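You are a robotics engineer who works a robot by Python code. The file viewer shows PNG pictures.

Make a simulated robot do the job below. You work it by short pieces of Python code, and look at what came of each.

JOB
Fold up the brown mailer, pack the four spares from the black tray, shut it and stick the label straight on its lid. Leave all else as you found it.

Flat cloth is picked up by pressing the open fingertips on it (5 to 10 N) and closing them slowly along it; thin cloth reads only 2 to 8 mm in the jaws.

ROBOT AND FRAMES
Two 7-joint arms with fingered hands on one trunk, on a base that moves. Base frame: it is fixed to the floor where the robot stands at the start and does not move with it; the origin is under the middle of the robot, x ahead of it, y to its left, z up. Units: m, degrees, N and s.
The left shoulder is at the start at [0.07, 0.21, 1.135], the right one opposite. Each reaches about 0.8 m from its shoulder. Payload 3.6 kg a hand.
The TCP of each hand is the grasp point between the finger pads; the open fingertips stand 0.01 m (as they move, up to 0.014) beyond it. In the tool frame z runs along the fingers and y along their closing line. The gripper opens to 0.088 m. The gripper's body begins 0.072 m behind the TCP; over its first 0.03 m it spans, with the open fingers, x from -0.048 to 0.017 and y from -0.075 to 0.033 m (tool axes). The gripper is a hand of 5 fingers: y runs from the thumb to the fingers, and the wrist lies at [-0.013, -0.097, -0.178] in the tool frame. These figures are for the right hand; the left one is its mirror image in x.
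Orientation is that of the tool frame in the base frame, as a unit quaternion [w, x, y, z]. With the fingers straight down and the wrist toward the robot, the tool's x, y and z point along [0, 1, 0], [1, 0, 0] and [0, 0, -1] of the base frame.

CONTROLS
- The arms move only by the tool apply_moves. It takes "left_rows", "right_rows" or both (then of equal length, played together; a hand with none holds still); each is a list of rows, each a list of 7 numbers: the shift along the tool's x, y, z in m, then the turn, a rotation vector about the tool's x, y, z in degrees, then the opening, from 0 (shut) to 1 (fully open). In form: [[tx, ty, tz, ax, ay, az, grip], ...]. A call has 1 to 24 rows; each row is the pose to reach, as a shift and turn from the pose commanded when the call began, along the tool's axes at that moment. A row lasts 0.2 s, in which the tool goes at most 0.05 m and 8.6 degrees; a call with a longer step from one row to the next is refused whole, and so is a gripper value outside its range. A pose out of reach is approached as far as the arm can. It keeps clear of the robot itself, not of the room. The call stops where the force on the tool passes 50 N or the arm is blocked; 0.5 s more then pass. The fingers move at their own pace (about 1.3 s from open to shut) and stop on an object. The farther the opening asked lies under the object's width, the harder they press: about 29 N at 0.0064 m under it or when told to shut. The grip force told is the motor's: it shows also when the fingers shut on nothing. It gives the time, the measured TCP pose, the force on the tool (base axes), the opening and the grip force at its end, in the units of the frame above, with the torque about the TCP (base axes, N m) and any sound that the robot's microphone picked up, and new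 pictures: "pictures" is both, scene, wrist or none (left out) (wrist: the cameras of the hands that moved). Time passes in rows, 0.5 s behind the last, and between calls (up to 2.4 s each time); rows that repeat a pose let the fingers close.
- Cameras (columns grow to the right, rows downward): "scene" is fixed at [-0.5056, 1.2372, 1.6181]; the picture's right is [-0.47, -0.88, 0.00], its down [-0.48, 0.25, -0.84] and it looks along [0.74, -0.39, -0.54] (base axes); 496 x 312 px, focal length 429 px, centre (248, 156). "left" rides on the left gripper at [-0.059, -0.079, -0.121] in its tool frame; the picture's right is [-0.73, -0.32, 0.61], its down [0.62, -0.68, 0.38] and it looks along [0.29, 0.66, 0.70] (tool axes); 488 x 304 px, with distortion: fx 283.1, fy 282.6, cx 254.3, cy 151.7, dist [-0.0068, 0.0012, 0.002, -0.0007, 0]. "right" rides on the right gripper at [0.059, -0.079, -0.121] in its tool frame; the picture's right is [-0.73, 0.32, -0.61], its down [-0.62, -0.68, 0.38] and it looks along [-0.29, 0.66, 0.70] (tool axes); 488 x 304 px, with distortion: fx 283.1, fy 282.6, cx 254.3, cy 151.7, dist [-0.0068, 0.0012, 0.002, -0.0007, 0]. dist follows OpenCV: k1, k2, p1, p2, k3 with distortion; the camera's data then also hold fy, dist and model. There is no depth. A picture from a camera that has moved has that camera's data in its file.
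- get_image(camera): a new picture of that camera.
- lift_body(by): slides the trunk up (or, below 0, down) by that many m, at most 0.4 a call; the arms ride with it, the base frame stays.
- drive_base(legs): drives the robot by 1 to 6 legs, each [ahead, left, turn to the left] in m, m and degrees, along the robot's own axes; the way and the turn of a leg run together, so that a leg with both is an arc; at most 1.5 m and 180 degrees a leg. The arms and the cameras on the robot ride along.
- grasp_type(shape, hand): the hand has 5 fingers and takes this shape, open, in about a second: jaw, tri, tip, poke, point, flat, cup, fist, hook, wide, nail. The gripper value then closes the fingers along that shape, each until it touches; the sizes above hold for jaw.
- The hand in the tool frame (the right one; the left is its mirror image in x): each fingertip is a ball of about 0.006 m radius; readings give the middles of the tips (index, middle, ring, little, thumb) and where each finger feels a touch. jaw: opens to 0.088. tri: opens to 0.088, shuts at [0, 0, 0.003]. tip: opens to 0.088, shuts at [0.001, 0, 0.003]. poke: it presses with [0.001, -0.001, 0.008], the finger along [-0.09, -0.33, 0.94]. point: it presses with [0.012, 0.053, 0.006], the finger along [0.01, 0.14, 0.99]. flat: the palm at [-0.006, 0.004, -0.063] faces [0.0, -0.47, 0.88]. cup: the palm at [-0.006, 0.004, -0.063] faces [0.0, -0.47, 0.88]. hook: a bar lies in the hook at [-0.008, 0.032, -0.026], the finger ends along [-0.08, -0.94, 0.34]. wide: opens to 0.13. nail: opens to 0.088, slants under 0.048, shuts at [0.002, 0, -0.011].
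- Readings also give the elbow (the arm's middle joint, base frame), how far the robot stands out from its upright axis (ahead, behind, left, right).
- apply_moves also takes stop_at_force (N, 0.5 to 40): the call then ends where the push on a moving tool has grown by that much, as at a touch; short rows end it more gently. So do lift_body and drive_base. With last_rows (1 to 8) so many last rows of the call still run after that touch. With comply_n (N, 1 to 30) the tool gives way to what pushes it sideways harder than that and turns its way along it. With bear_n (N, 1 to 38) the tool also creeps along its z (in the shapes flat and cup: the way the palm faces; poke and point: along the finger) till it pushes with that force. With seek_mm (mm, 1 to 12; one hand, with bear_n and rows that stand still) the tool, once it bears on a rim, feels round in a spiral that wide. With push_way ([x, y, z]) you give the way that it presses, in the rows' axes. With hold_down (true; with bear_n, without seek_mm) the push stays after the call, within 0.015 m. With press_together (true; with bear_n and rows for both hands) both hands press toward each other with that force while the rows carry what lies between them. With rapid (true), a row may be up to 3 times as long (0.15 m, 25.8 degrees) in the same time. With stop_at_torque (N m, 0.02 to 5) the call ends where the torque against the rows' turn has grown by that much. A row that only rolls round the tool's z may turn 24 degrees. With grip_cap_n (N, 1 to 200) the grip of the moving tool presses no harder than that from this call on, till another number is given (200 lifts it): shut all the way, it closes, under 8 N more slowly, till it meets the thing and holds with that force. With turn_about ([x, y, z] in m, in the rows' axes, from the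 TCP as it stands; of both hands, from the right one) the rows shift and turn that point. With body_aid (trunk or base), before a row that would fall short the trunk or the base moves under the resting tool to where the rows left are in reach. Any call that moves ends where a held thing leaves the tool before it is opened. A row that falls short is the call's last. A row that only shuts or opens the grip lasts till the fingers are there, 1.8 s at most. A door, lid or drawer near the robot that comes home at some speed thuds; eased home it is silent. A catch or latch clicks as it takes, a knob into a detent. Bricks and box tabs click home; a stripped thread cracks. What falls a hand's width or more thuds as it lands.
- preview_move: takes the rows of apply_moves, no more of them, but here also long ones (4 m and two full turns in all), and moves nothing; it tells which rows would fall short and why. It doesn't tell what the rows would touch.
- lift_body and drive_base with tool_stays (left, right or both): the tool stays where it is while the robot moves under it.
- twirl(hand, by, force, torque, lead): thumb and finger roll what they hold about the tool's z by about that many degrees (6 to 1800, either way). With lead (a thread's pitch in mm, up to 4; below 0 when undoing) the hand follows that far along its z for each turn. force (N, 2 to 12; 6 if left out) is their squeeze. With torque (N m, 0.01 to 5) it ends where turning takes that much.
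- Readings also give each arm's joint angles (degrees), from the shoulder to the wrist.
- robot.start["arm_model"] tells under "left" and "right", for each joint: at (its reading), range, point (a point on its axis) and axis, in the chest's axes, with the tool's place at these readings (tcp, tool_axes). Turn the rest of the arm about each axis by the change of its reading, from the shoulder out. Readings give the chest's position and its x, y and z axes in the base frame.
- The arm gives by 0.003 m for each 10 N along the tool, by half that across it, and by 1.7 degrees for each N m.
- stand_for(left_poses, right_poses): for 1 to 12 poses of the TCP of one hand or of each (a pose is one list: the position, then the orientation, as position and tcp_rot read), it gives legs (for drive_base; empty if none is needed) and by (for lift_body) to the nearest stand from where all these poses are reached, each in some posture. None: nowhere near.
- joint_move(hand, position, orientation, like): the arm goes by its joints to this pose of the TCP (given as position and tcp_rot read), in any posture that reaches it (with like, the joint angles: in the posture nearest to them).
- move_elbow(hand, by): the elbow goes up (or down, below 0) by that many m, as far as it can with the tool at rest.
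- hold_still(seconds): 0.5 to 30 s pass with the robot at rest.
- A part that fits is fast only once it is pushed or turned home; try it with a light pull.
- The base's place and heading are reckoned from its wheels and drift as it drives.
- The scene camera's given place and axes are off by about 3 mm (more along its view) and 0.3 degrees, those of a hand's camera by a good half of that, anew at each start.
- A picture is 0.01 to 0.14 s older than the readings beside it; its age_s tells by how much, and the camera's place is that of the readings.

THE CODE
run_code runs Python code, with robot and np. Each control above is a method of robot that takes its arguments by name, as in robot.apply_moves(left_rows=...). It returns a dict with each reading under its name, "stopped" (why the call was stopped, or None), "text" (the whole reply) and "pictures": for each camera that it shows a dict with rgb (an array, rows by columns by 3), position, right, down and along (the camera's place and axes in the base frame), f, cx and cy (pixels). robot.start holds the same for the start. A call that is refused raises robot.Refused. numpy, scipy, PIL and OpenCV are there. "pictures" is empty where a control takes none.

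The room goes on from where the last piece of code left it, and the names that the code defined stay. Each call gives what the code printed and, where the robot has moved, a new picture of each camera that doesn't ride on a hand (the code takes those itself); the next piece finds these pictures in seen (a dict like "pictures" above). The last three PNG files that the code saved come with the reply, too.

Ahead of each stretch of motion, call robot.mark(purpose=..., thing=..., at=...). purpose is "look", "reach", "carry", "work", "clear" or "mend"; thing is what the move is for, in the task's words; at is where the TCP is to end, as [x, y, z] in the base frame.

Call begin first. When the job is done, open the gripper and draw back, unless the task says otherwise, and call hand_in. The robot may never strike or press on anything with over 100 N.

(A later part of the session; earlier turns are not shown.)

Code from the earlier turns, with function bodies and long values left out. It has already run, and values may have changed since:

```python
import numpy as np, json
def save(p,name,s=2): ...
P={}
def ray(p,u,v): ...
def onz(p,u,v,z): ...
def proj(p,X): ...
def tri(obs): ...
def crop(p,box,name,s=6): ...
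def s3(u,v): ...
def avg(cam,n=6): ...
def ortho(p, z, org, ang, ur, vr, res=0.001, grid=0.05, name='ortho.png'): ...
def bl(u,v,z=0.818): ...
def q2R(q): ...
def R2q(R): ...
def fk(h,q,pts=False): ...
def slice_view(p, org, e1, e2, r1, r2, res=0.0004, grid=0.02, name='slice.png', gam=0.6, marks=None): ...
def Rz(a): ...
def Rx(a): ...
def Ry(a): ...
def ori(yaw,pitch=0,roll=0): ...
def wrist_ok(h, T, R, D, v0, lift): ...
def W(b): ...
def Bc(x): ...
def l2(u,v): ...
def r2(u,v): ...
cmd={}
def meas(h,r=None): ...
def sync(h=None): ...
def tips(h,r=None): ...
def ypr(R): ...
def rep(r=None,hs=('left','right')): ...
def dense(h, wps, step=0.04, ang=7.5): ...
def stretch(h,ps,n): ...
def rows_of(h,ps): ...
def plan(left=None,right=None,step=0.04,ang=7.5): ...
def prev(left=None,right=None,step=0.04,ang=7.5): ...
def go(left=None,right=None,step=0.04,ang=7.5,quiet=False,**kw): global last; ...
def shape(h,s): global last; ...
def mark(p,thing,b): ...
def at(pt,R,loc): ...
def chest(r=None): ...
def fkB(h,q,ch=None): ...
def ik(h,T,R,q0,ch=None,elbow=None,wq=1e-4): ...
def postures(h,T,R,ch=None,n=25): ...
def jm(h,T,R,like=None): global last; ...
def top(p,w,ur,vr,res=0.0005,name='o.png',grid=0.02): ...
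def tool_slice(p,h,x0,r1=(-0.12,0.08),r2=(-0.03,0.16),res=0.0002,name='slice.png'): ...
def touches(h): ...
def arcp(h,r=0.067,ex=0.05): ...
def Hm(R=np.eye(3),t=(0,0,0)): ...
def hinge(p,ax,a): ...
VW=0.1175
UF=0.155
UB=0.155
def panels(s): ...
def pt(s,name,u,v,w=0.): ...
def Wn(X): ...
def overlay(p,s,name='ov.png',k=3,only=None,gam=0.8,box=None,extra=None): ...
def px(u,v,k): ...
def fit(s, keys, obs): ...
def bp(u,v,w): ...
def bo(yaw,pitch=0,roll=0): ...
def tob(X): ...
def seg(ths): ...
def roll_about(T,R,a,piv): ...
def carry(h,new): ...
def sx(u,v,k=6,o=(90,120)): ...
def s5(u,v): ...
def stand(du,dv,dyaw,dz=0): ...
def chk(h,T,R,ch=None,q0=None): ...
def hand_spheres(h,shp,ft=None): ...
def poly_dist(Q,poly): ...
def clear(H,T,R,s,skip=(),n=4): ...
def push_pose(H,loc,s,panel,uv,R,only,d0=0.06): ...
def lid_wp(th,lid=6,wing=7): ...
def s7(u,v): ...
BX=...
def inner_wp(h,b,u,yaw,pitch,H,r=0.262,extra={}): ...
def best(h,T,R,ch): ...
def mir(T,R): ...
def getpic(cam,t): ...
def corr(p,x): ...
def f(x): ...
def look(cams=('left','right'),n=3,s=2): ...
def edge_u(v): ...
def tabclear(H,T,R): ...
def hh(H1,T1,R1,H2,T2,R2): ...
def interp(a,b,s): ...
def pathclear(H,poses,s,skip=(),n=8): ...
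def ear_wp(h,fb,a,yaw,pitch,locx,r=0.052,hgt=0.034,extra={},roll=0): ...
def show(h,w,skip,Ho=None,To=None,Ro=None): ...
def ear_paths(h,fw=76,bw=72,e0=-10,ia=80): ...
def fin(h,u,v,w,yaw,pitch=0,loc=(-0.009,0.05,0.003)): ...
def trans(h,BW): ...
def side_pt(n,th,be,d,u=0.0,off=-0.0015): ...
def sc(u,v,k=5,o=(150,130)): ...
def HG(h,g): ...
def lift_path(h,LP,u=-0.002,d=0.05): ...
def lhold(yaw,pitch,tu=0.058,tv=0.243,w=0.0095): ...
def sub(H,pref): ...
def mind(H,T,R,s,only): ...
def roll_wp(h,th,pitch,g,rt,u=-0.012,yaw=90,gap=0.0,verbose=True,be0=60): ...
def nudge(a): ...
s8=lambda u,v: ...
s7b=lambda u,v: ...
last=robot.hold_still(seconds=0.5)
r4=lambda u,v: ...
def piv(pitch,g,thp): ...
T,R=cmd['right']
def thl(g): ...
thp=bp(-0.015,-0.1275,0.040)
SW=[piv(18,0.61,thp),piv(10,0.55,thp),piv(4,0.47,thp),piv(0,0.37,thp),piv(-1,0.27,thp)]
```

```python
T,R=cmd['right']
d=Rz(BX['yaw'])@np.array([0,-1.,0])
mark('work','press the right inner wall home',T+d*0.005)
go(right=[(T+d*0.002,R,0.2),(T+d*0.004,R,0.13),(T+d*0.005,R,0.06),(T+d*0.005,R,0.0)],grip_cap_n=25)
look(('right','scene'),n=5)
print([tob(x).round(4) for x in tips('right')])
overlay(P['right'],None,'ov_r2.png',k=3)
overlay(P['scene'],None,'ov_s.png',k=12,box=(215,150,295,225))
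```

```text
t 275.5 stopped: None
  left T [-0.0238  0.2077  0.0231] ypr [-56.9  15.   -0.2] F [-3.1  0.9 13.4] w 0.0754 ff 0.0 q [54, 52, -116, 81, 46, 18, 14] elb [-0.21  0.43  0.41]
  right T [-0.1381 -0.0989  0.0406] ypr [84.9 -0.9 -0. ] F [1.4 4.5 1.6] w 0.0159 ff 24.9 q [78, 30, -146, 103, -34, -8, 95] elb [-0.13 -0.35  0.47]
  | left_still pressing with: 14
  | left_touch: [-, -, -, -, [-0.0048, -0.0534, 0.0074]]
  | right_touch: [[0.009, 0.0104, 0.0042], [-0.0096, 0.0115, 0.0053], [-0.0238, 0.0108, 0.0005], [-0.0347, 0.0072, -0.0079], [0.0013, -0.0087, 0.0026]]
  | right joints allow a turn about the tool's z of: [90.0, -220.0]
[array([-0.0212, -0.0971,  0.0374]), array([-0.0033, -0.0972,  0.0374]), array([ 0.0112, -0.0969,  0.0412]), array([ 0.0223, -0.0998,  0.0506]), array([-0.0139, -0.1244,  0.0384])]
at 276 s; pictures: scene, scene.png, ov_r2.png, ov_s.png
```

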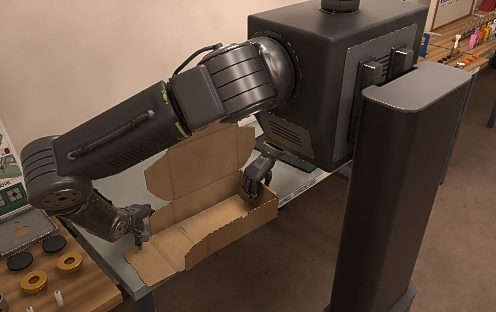

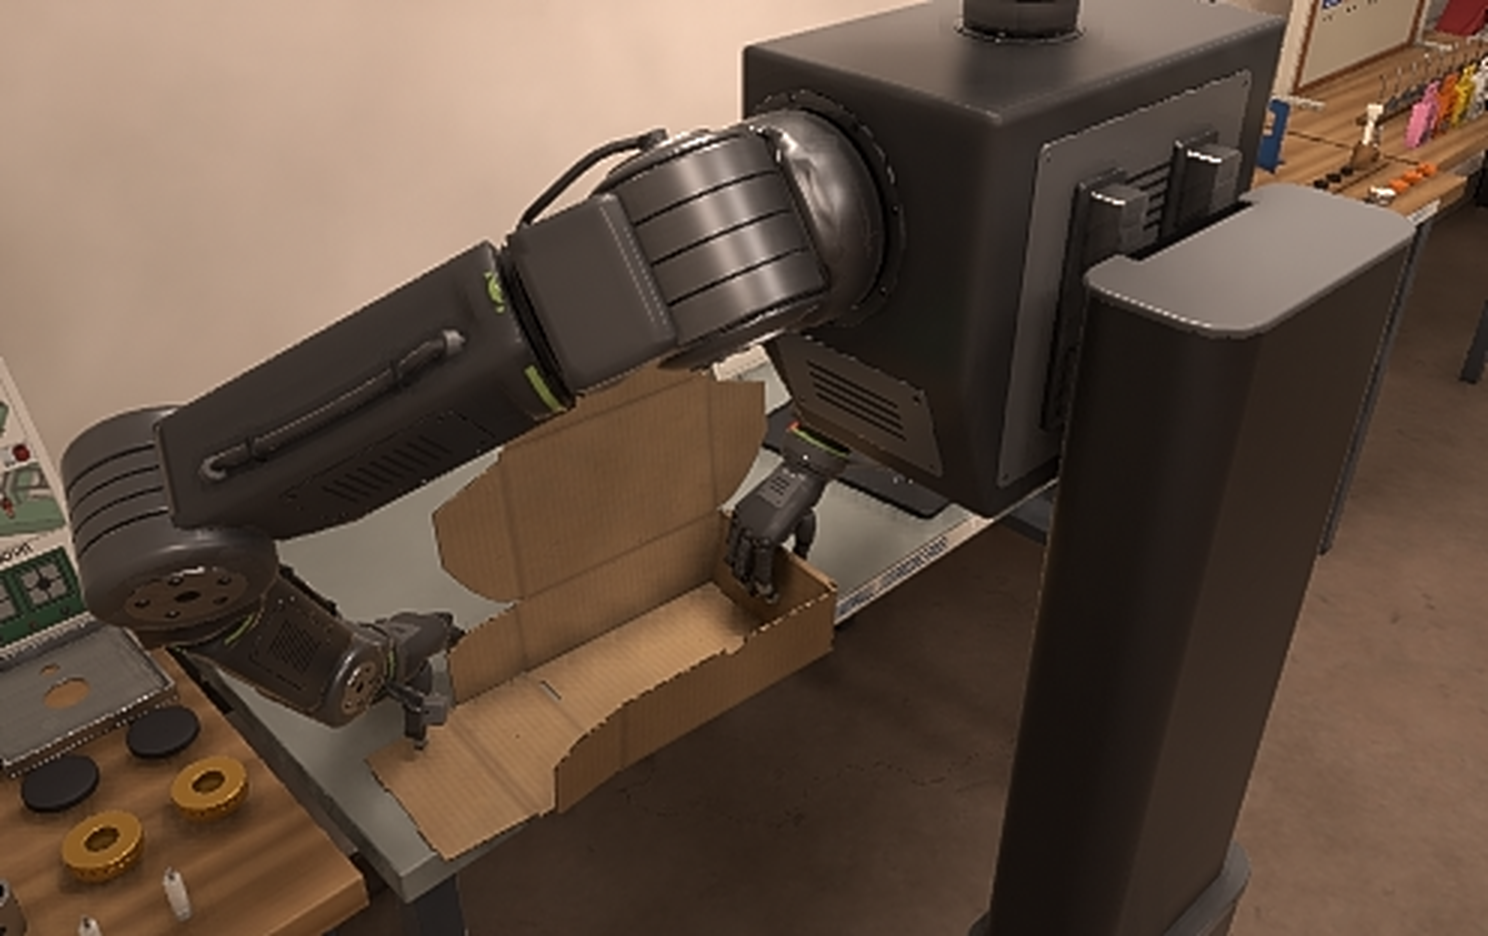

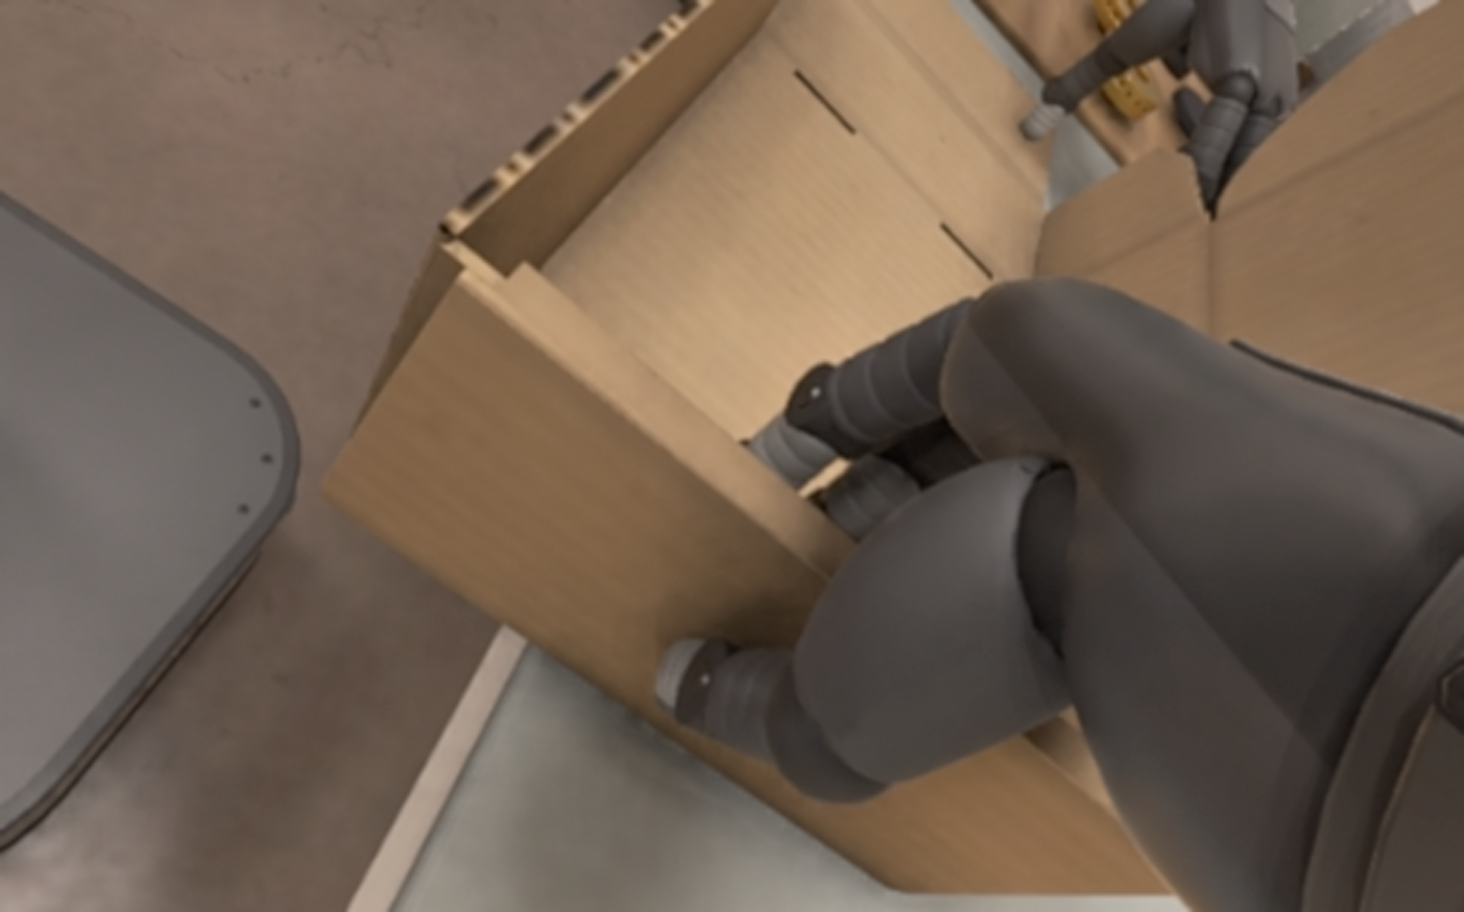

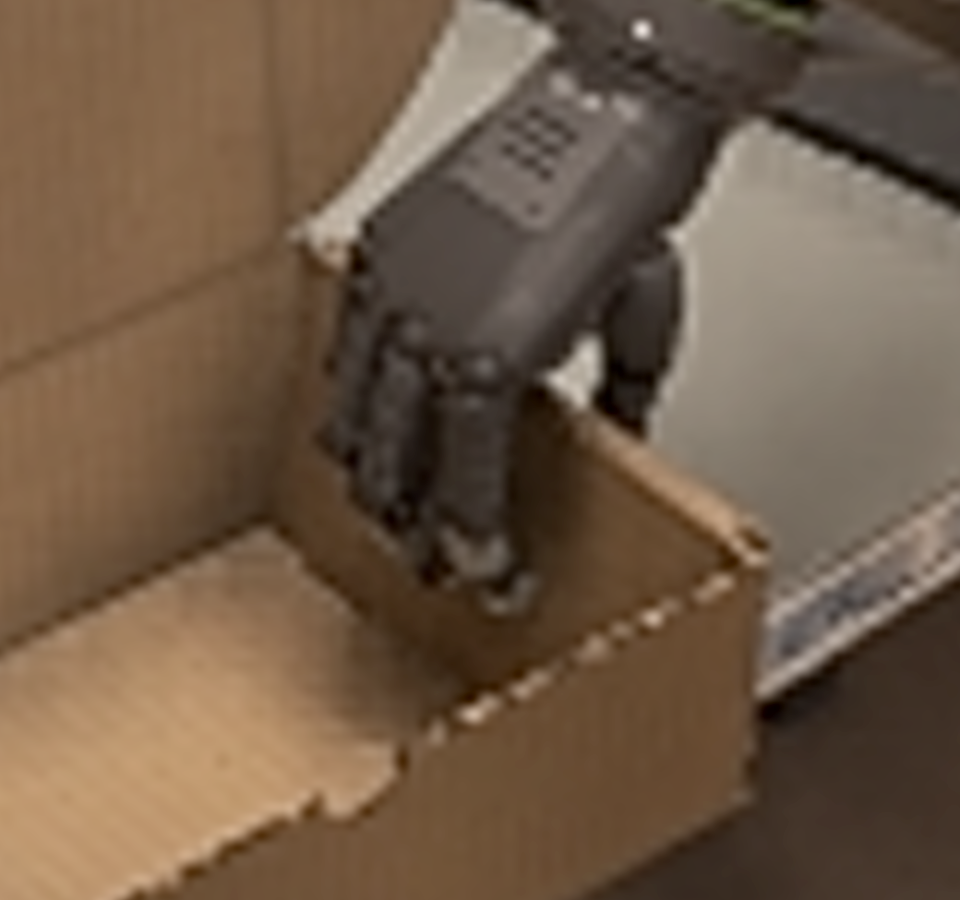

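```python
pS,pR=P['scene'],P['right']
obs=[(pR,px(797,72,3),'base',(-0.057,0.1147)),(pR,px(854,131,3),'base',(-0.025,0.1147)),(pR,px(943,223,3),'base',(0.025,0.1147)),(pR,px(991,276,3),'base',(0.057,0.1147)),
(pR,px(447,226,3),'front',(-UF,-VW,-0.0015)),(pR,px(463,273,3),'oR',(-0.078,-0.1985,-0.0015)),(pR,px(322,486,3),'oR',(-0.078,-0.1205,-0.003)),(pR,px(887,888,3),'oR',(0.078,-0.1205,-0.003)),
(pR,px(1213,213,3),'back',(UB,VW)),(pS,px(445,861,3),'iL',(-0.072,0.2815)),(pS,px(365,758,3),'iL',(0.072,0.2815))]
t=fit(dict(BX,oR=90,iR=170,front=85,back=89),['oR','front','back','u','v','yaw'],obs)
t.update(efR=90,ebR=90,ebL=3)
overlay(pR,t,'ov_r.png',k=3)
overlay(pR,None,'ov_r2.png',k=12,box=(130,55,200,120))
overlay(pS,t,'ov_s.png',k=12,box=(215,150,295,225))
```

```text
{'oR': 88.7013, 'front': 86.6911, 'back': 84.9963, 'u': -0.121, 'v': 0.0133, 'yaw': -4.921} res [-1.1 -0.2 -0.3  0.8 -1.   0.4  0.2  0.7  2.  -2.6  0.  -0.  -1.6  2.1
  1.3  0.2 -1.   0.6  1.   0.1  0.3 -0.4]
at 276 s; pictures: ov_r.png, ov_r2.png, ov_s.png
```

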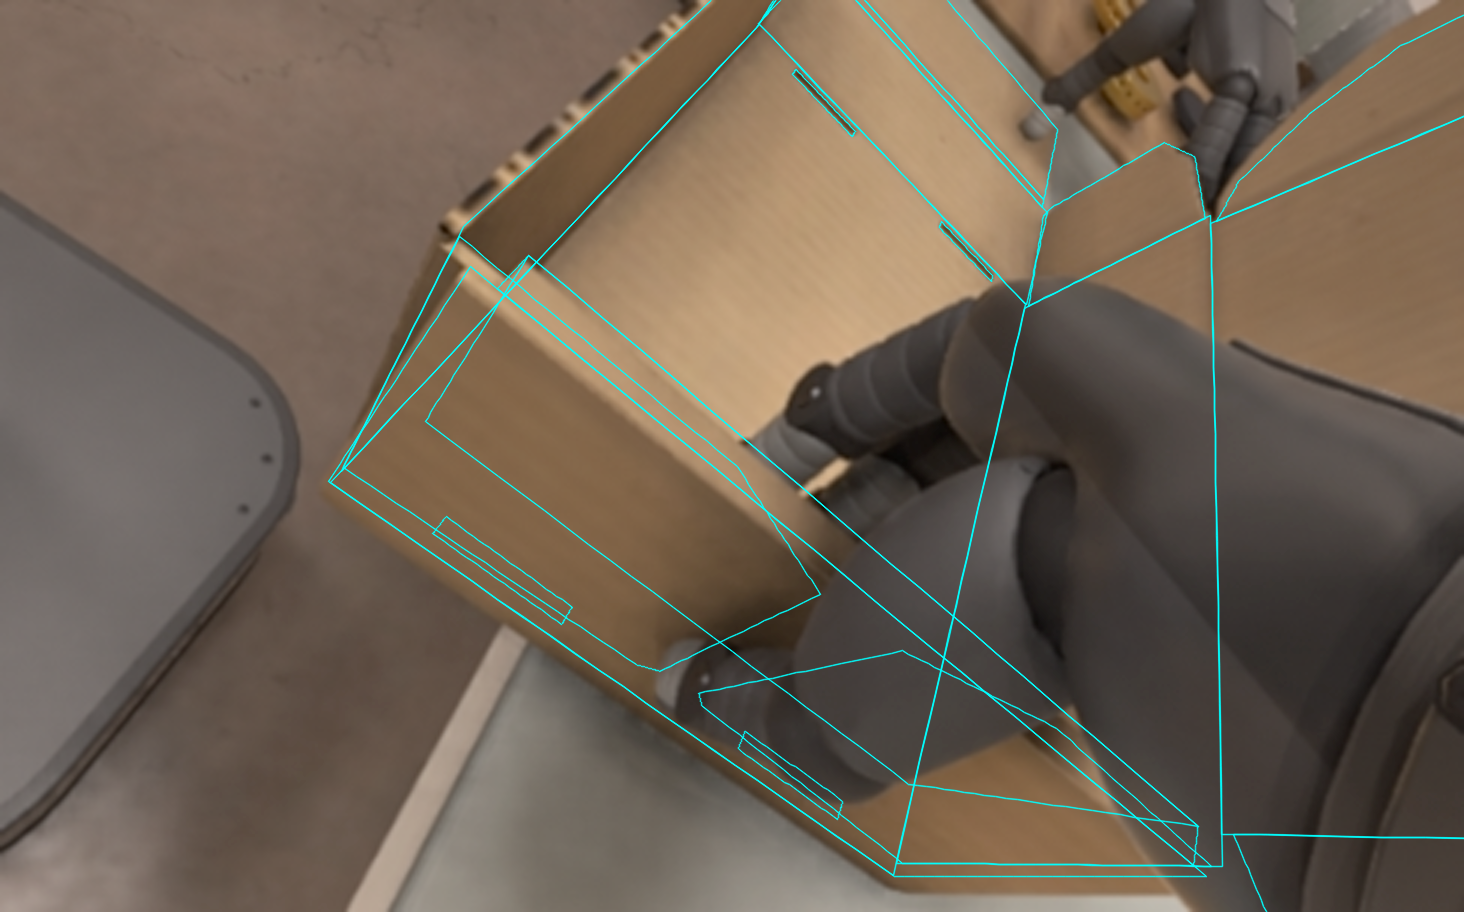

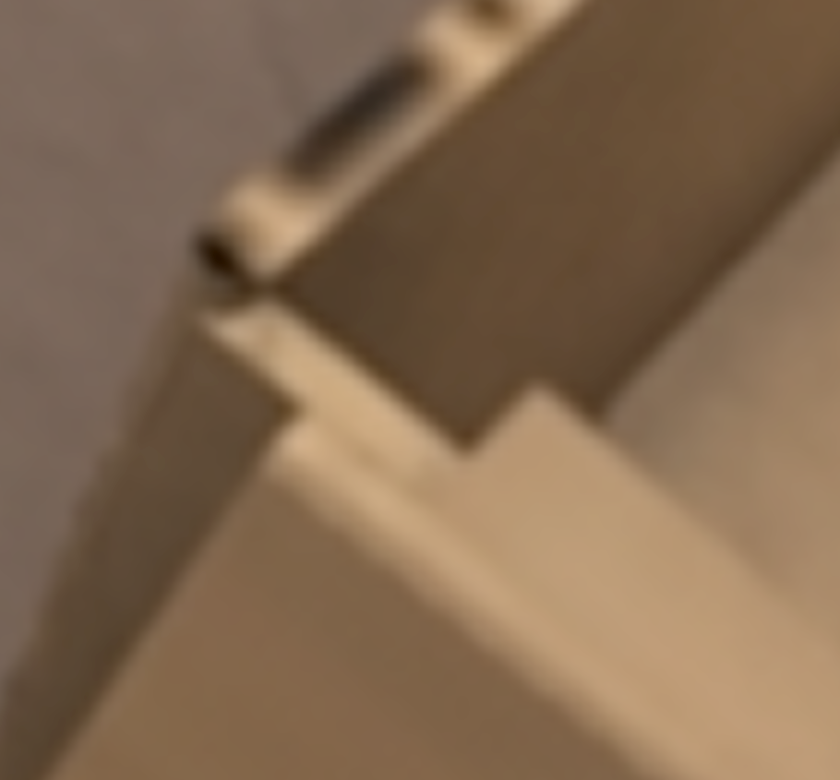

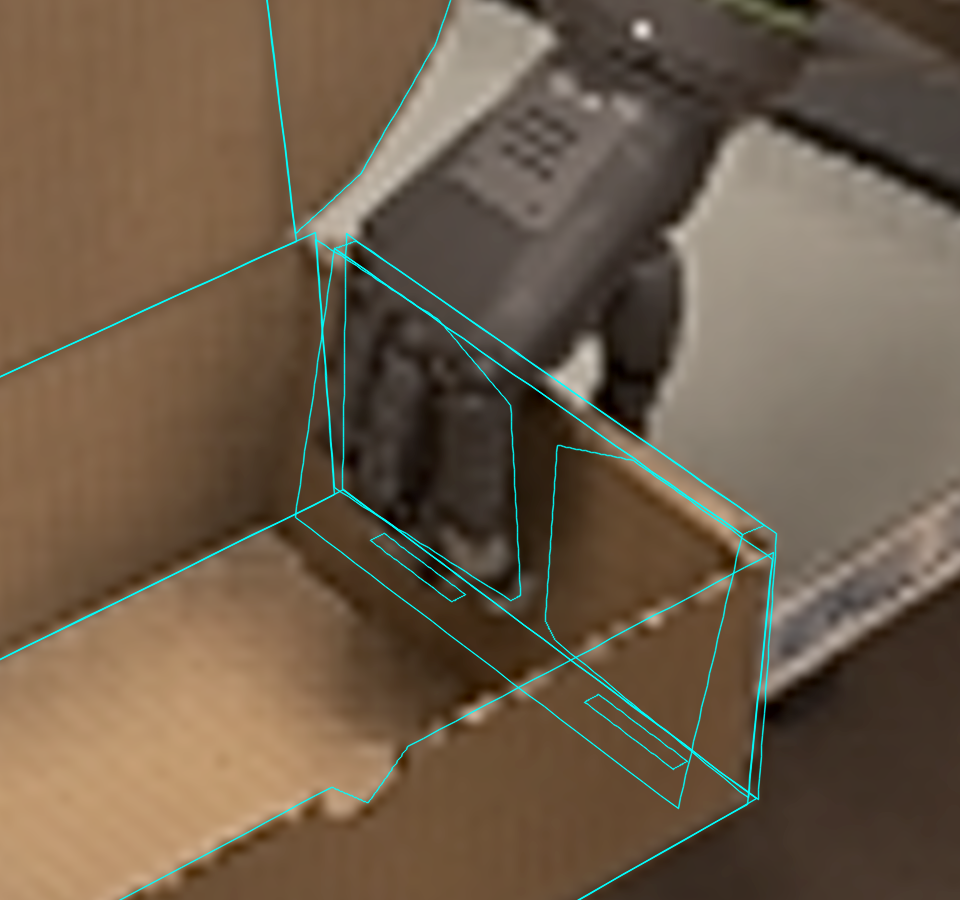

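```python
BX.update(u=t['u'],v=t['v'],yaw=t['yaw'],front=87,back=87,oR=90,iR=170,efR=90,ebR=90,ebL=3)
T,R=cmd['right']; tl=np.array(last['right_fingertips'][4]); tp=T+R@tl
def rotp(a):
    Rn=R@Rx(-a); return (tp-Rn@tl,Rn,0.0)
print(ypr(rotp(10)[1]))
mark('work','press the right inner wall home',rotp(12)[0])
go(right=[rotp(4),rotp(8),rotp(12)])
look(('right','scene'),n=5)
print([tob(x).round(4) for x in tips('right')])
overlay(P['scene'],BX,'ov_s.png',k=12,box=(215,150,295,225))
```

```text
[85.2626  9.      0.    ]
t 277.2 stopped: None
  left T [-0.0241  0.2073  0.0231] ypr [-56.8  15.   -0.1] F [-2.   0.5 14.7] w 0.0752 ff 0.1 q [54, 52, -116, 81, 46, 18, 14] elb [-0.21  0.43  0.41]
  right T [-0.1402 -0.1025  0.0421] ypr [85.7 10.5  0.3] F [-0.1  3.8  0.1] w 0.015 ff 24.7 q [56, 47, -118, 99, -44, 9, 84] elb [-0.22 -0.42  0.41]
  | left_still pressing with: 14
  | left_touch: [-, -, -, -, [-0.0039, -0.0521, 0.0069]]
  | right_touch: [[0.0042, 0.0104, 0.003], [-0.0103, 0.01, 0.0017], [-0.023, 0.0104, -0.0015], [-0.0358, 0.0101, -0.0104], [-0.0002, -0.0064, 0.0027]]
  | right joints allow a turn about the tool's z of: [110.0, -240.0]
[array([-0.0138, -0.1033,  0.0423]), array([-1.000e-04, -1.025e-01,  4.210e-02]), array([ 0.0134, -0.1025,  0.0457]), array([ 0.027 , -0.1064,  0.0546]), array([-0.0092, -0.128 ,  0.038 ])]
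at 278 s; pictures: scene, right.png, scene.png, ov_s.png
```

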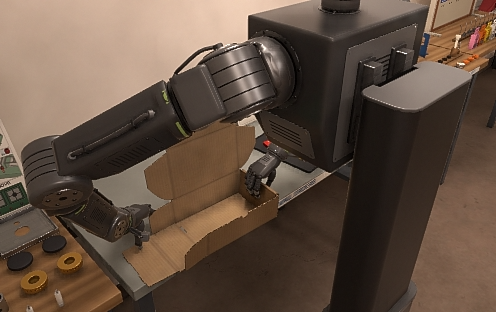

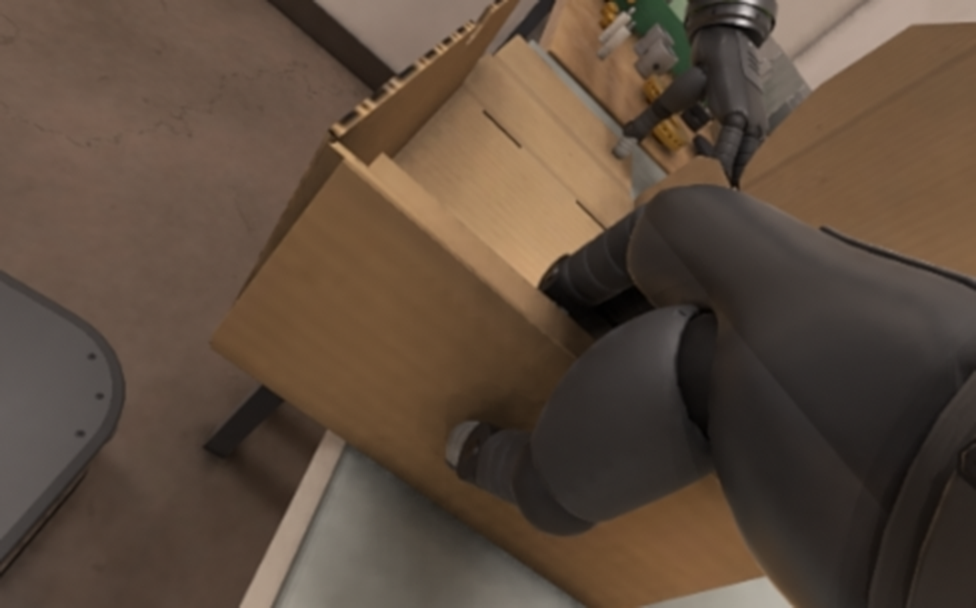

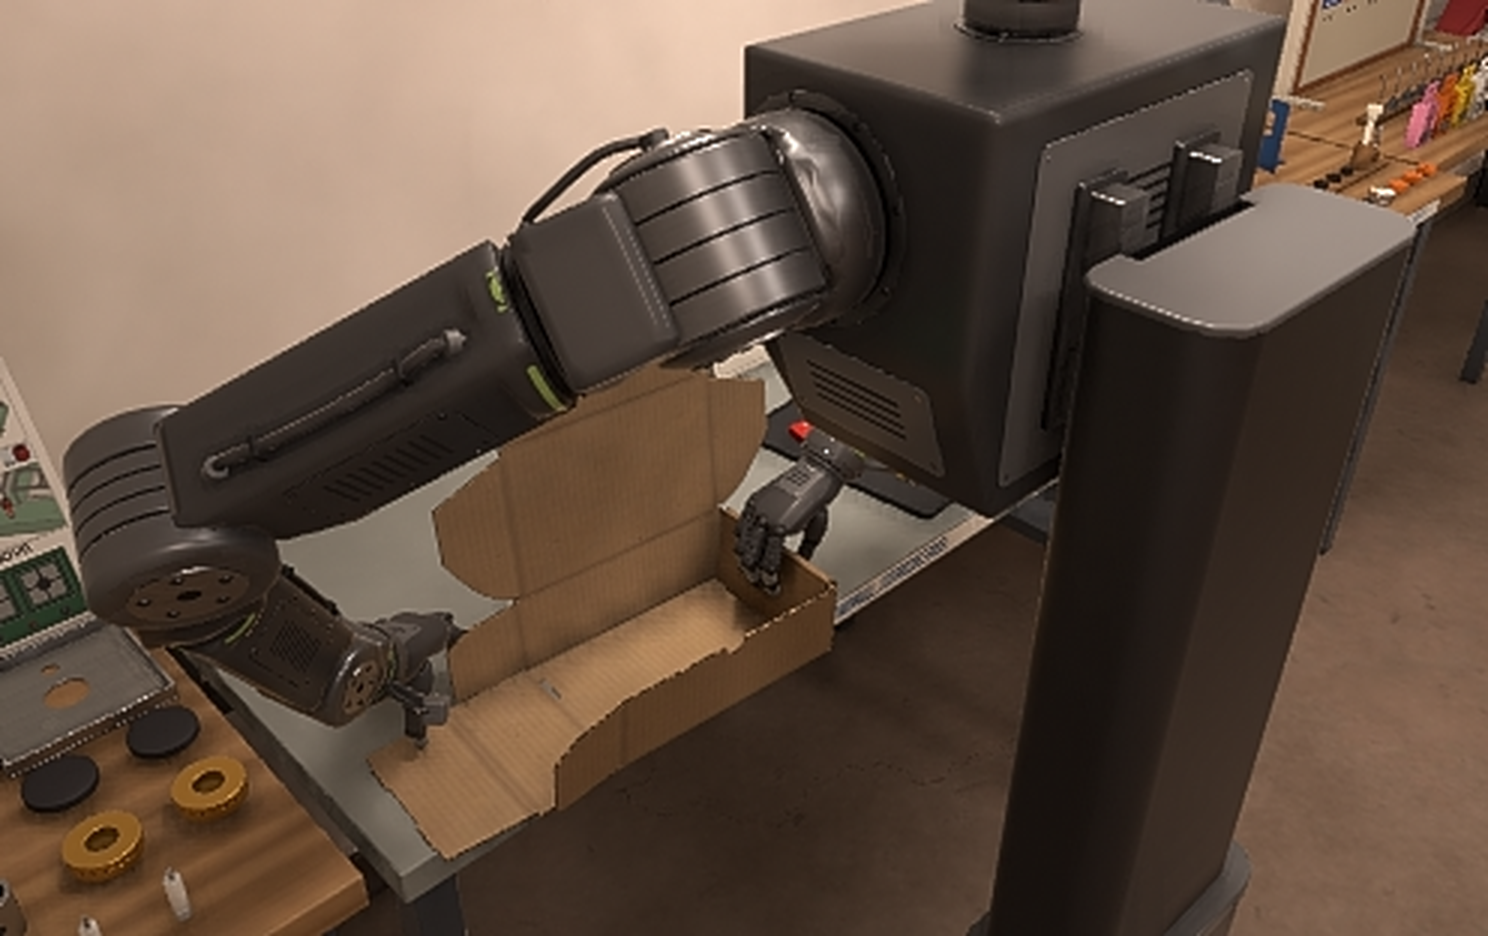

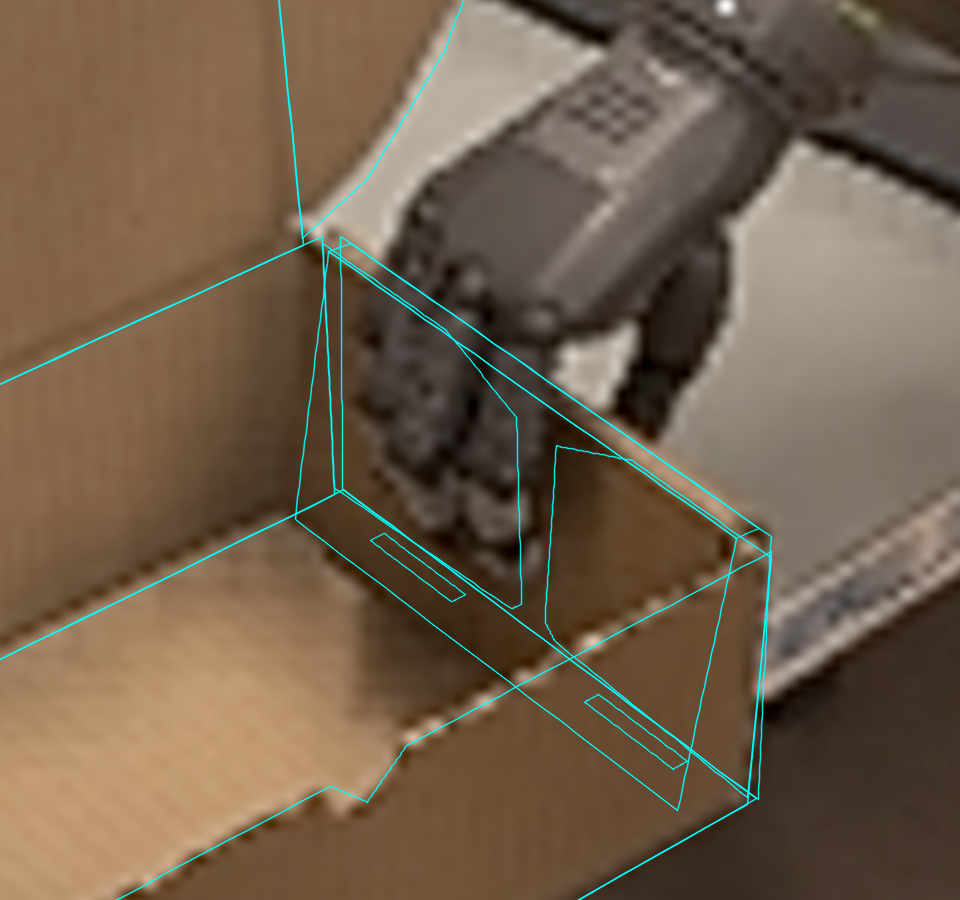

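```python
sync('right'); print(tob(cmd['right'][0]))
R5=bo(90,5)
Ta=bp(-0.010,-0.1115,0.041); Tb=bp(-0.010,-0.1105,0.028)
mark('work','press the right inner wall home',Tb)
go(right=[(Ta,bo(90,9),0.27),(Ta*0.5+Tb*0.5,bo(90,7),0.29),(Tb,R5,0.29)],step=0.01,stop_at_force=12)
if not last['stopped']:
    go(right=[(Tb+d*0.001,R5,0.18),(Tb+d*0.003,R5,0.08),(Tb+d*0.004+[0,0,0.001],bo(90,7),0.0),(Tb+d*0.005+[0,0,0.001],bo(90,9),0.0)],grip_cap_n=200)
look(('right','scene'),n=5)
print([tob(x).round(4) for x in tips('right')])
overlay(P['scene'],BX,'ov_s.png',k=12,box=(215,150,295,225))
```

```text
[-0.00919498 -0.11700901  0.0421    ]
t 279.1 stopped: None
  left T [-0.0256  0.2075  0.0226] ypr [-56.8  15.    0. ] F [-1.   0.2 12.4] w 0.0756 ff 0.0 q [54, 52, -116, 81, 46, 18, 14] elb [-0.21  0.43  0.41]
  right T [-0.1389 -0.0959  0.031 ] ypr [84.6  5.3 -0.1] F [-0.4 -2.4  1.4] w 0.0272 ff 0.2 q [66, 39, -132, 99, -41, 0, 90] elb [-0.18 -0.39  0.43]
  | left_still pressing with: 14
  | left_touch: [-, -, -, -, [-0.0031, -0.0535, 0.0072]]
  | right_touch: [-, -, -, -, [0.0012, -0.0133, 0.001]]
  | right joints allow a turn about the tool's z of: [100.0, -250.0]
t 281.4 stopped: None
  left T [-0.0232  0.2054  0.023 ] ypr [-56.9  15.1   0.1] F [ 1.3  0.9 12.9] w 0.0755 ff 0.1 q [54, 52, -116, 81, 46, 18, 14] elb [-0.21  0.43  0.41]
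  right T [-0.1404 -0.1004  0.0296] ypr [85.1  9.   0.1] F [ 1.   2.4 -0.2] w 0.0091 ff 29.1 q [57, 45, -120, 97, -44, 7, 85] elb [-0.21 -0.41  0.41]
  | left_still pressing with: 14
  | left_touch: [-, -, -, -, [-0.0029, -0.053, 0.0058]]
  | right_touch: [[0.0056, 0.0044, 0.0013], [-0.01, 0.0057, 0.0018], [-0.0227, 0.0052, -0.0002], [-0.0346, 0.0067, -0.0109], [0.0007, -0.0048, 0.001]]
  | right joints allow a turn about the tool's z of: [110.0, -240.0]
  | heard: click, click
[array([-0.0162, -0.1068,  0.0286]), array([ 0.0006, -0.1078,  0.0289]), array([ 0.0137, -0.1063,  0.0318]), array([ 0.0257, -0.1067,  0.0407]), array([-0.0106, -0.1227,  0.0283])]
at 282 s; pictures: scene, right.png, scene.png, ov_s.png
```

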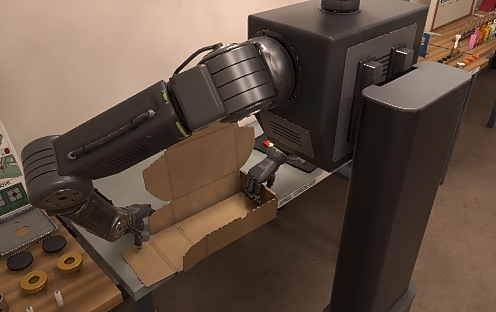

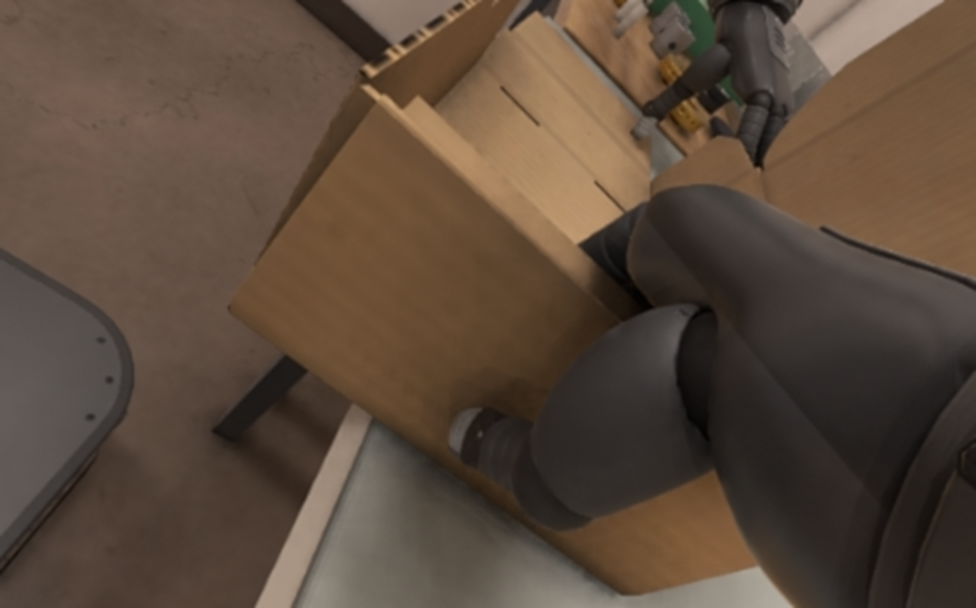

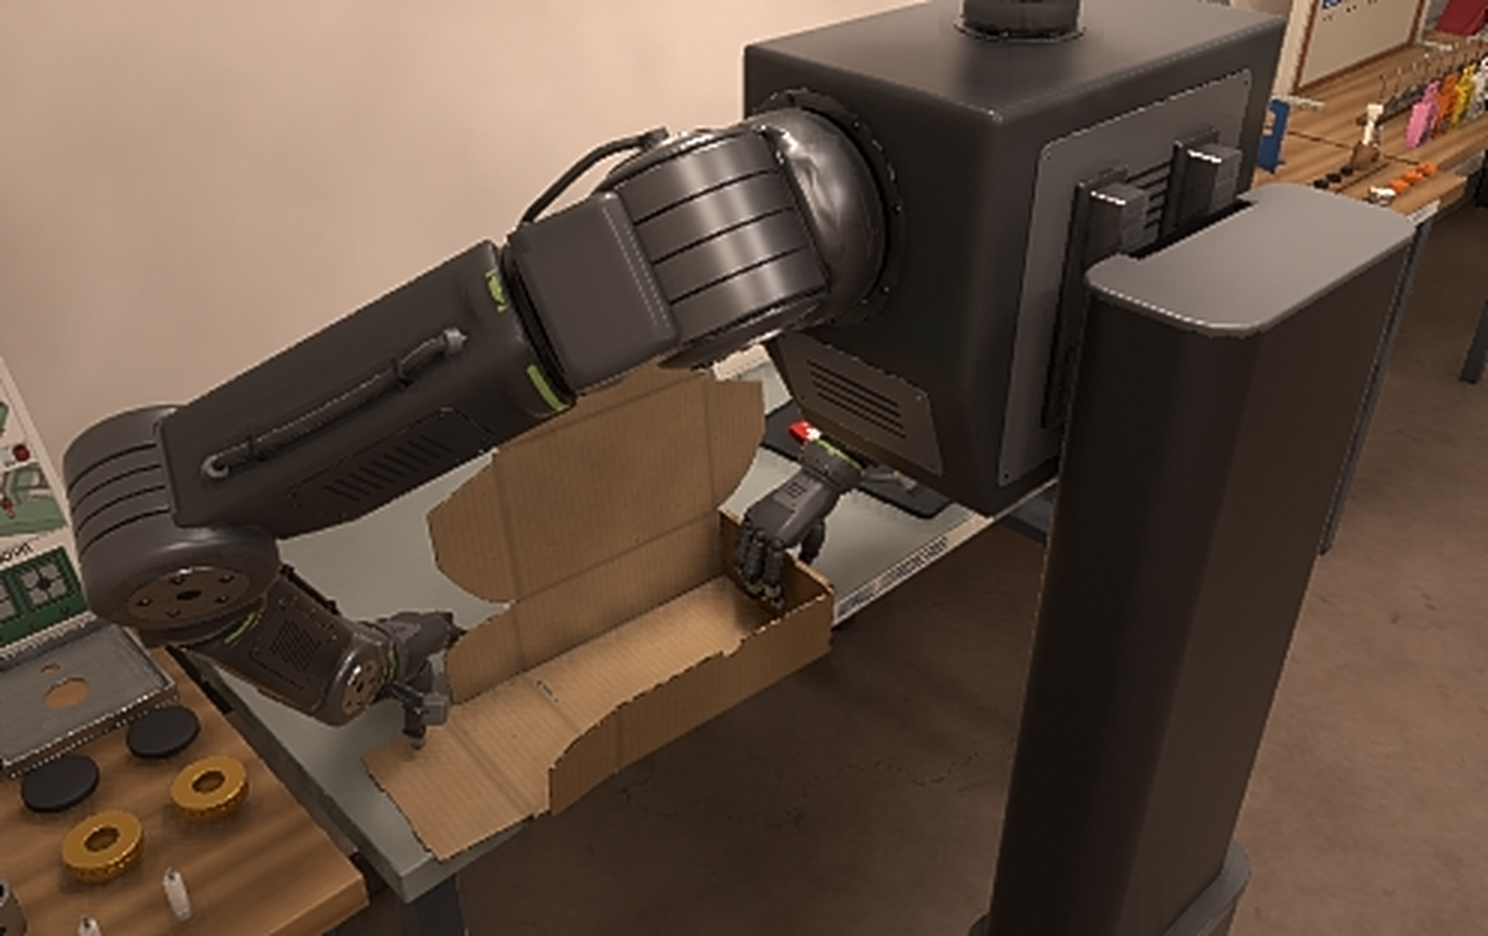

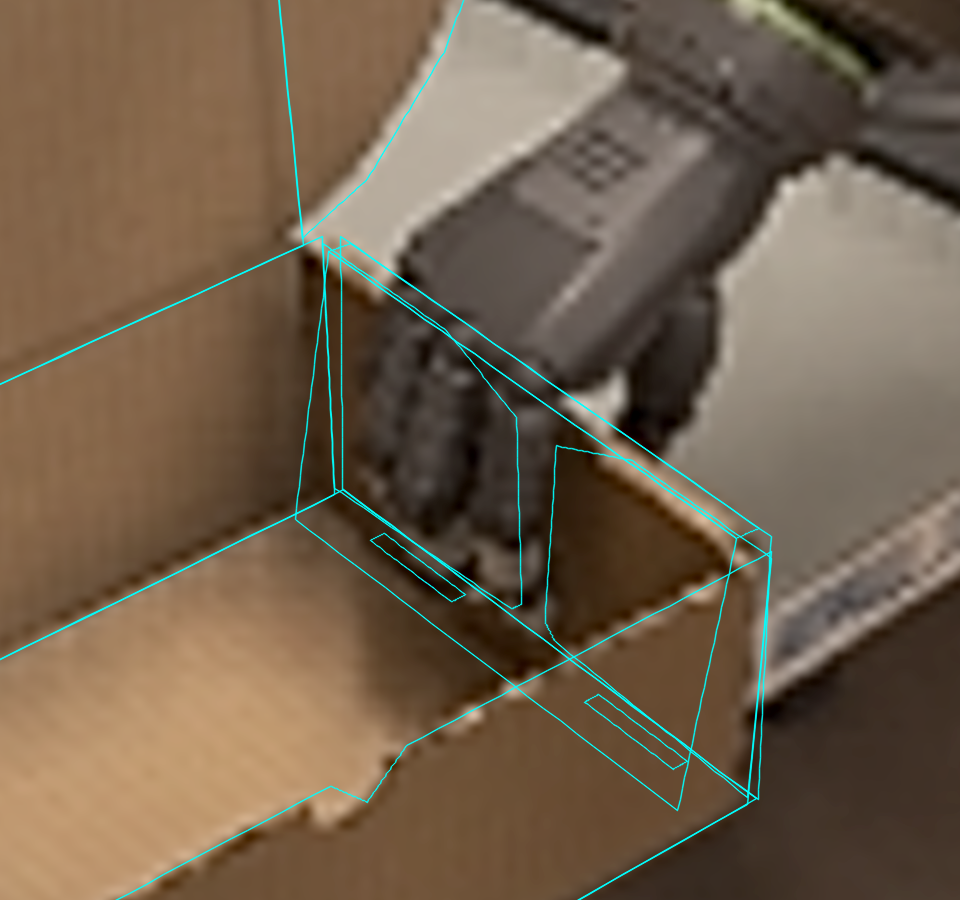

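```python
T,R=cmd['right']; tl=np.array(last['right_fingertips'][4]); tp=T+R@tl+[0,0,-0.001]
mark('work','press the right inner wall home',rotp(-8)[0])
go(right=[rotp(-4),rotp(-8)])
look(('left','right','scene'),n=5)
BX.update(iR=180)
overlay(P['right'],BX,'ov_r.png',k=3)
overlay(P['left'],BX,'ov_l.png',k=2)
overlay(P['scene'],BX,'ov_s.png',k=7,box=(115,150,290,295))
```

```text
t 283.6 stopped: None
  left T [-0.0236  0.2074  0.0238] ypr [-57.1  15.1   0.1] F [ 1.5  2.2 12.6] w 0.0754 ff 0.0 q [54, 52, -116, 81, 46, 18, 14] elb [-0.21  0.43  0.41]
  right T [-0.1423 -0.0996  0.029 ] ypr [84.9  1.2  0. ] F [0.5 0.5 2.5] w 0.0083 ff 29.1 q [72, 33, -141, 100, -38, -6, 94] elb [-0.15 -0.37  0.45]
  | left_still pressing with: 14
  | left_touch: [-, -, -, -, [-0.0049, -0.052, 0.0067]]
  | right_touch: [[0.0063, 0.0033, 0.0022], [-0.009, 0.0044, 0.0008], [-0.0228, 0.0035, -0.0019], [-0.0355, 0.0043, -0.0104], [0.0011, -0.0058, 0.0014]]
  | right joints allow a turn about the tool's z of: [90.0, -220.0]
at 284 s; pictures: scene, ov_r.png, ov_l.png, ov_s.png
```

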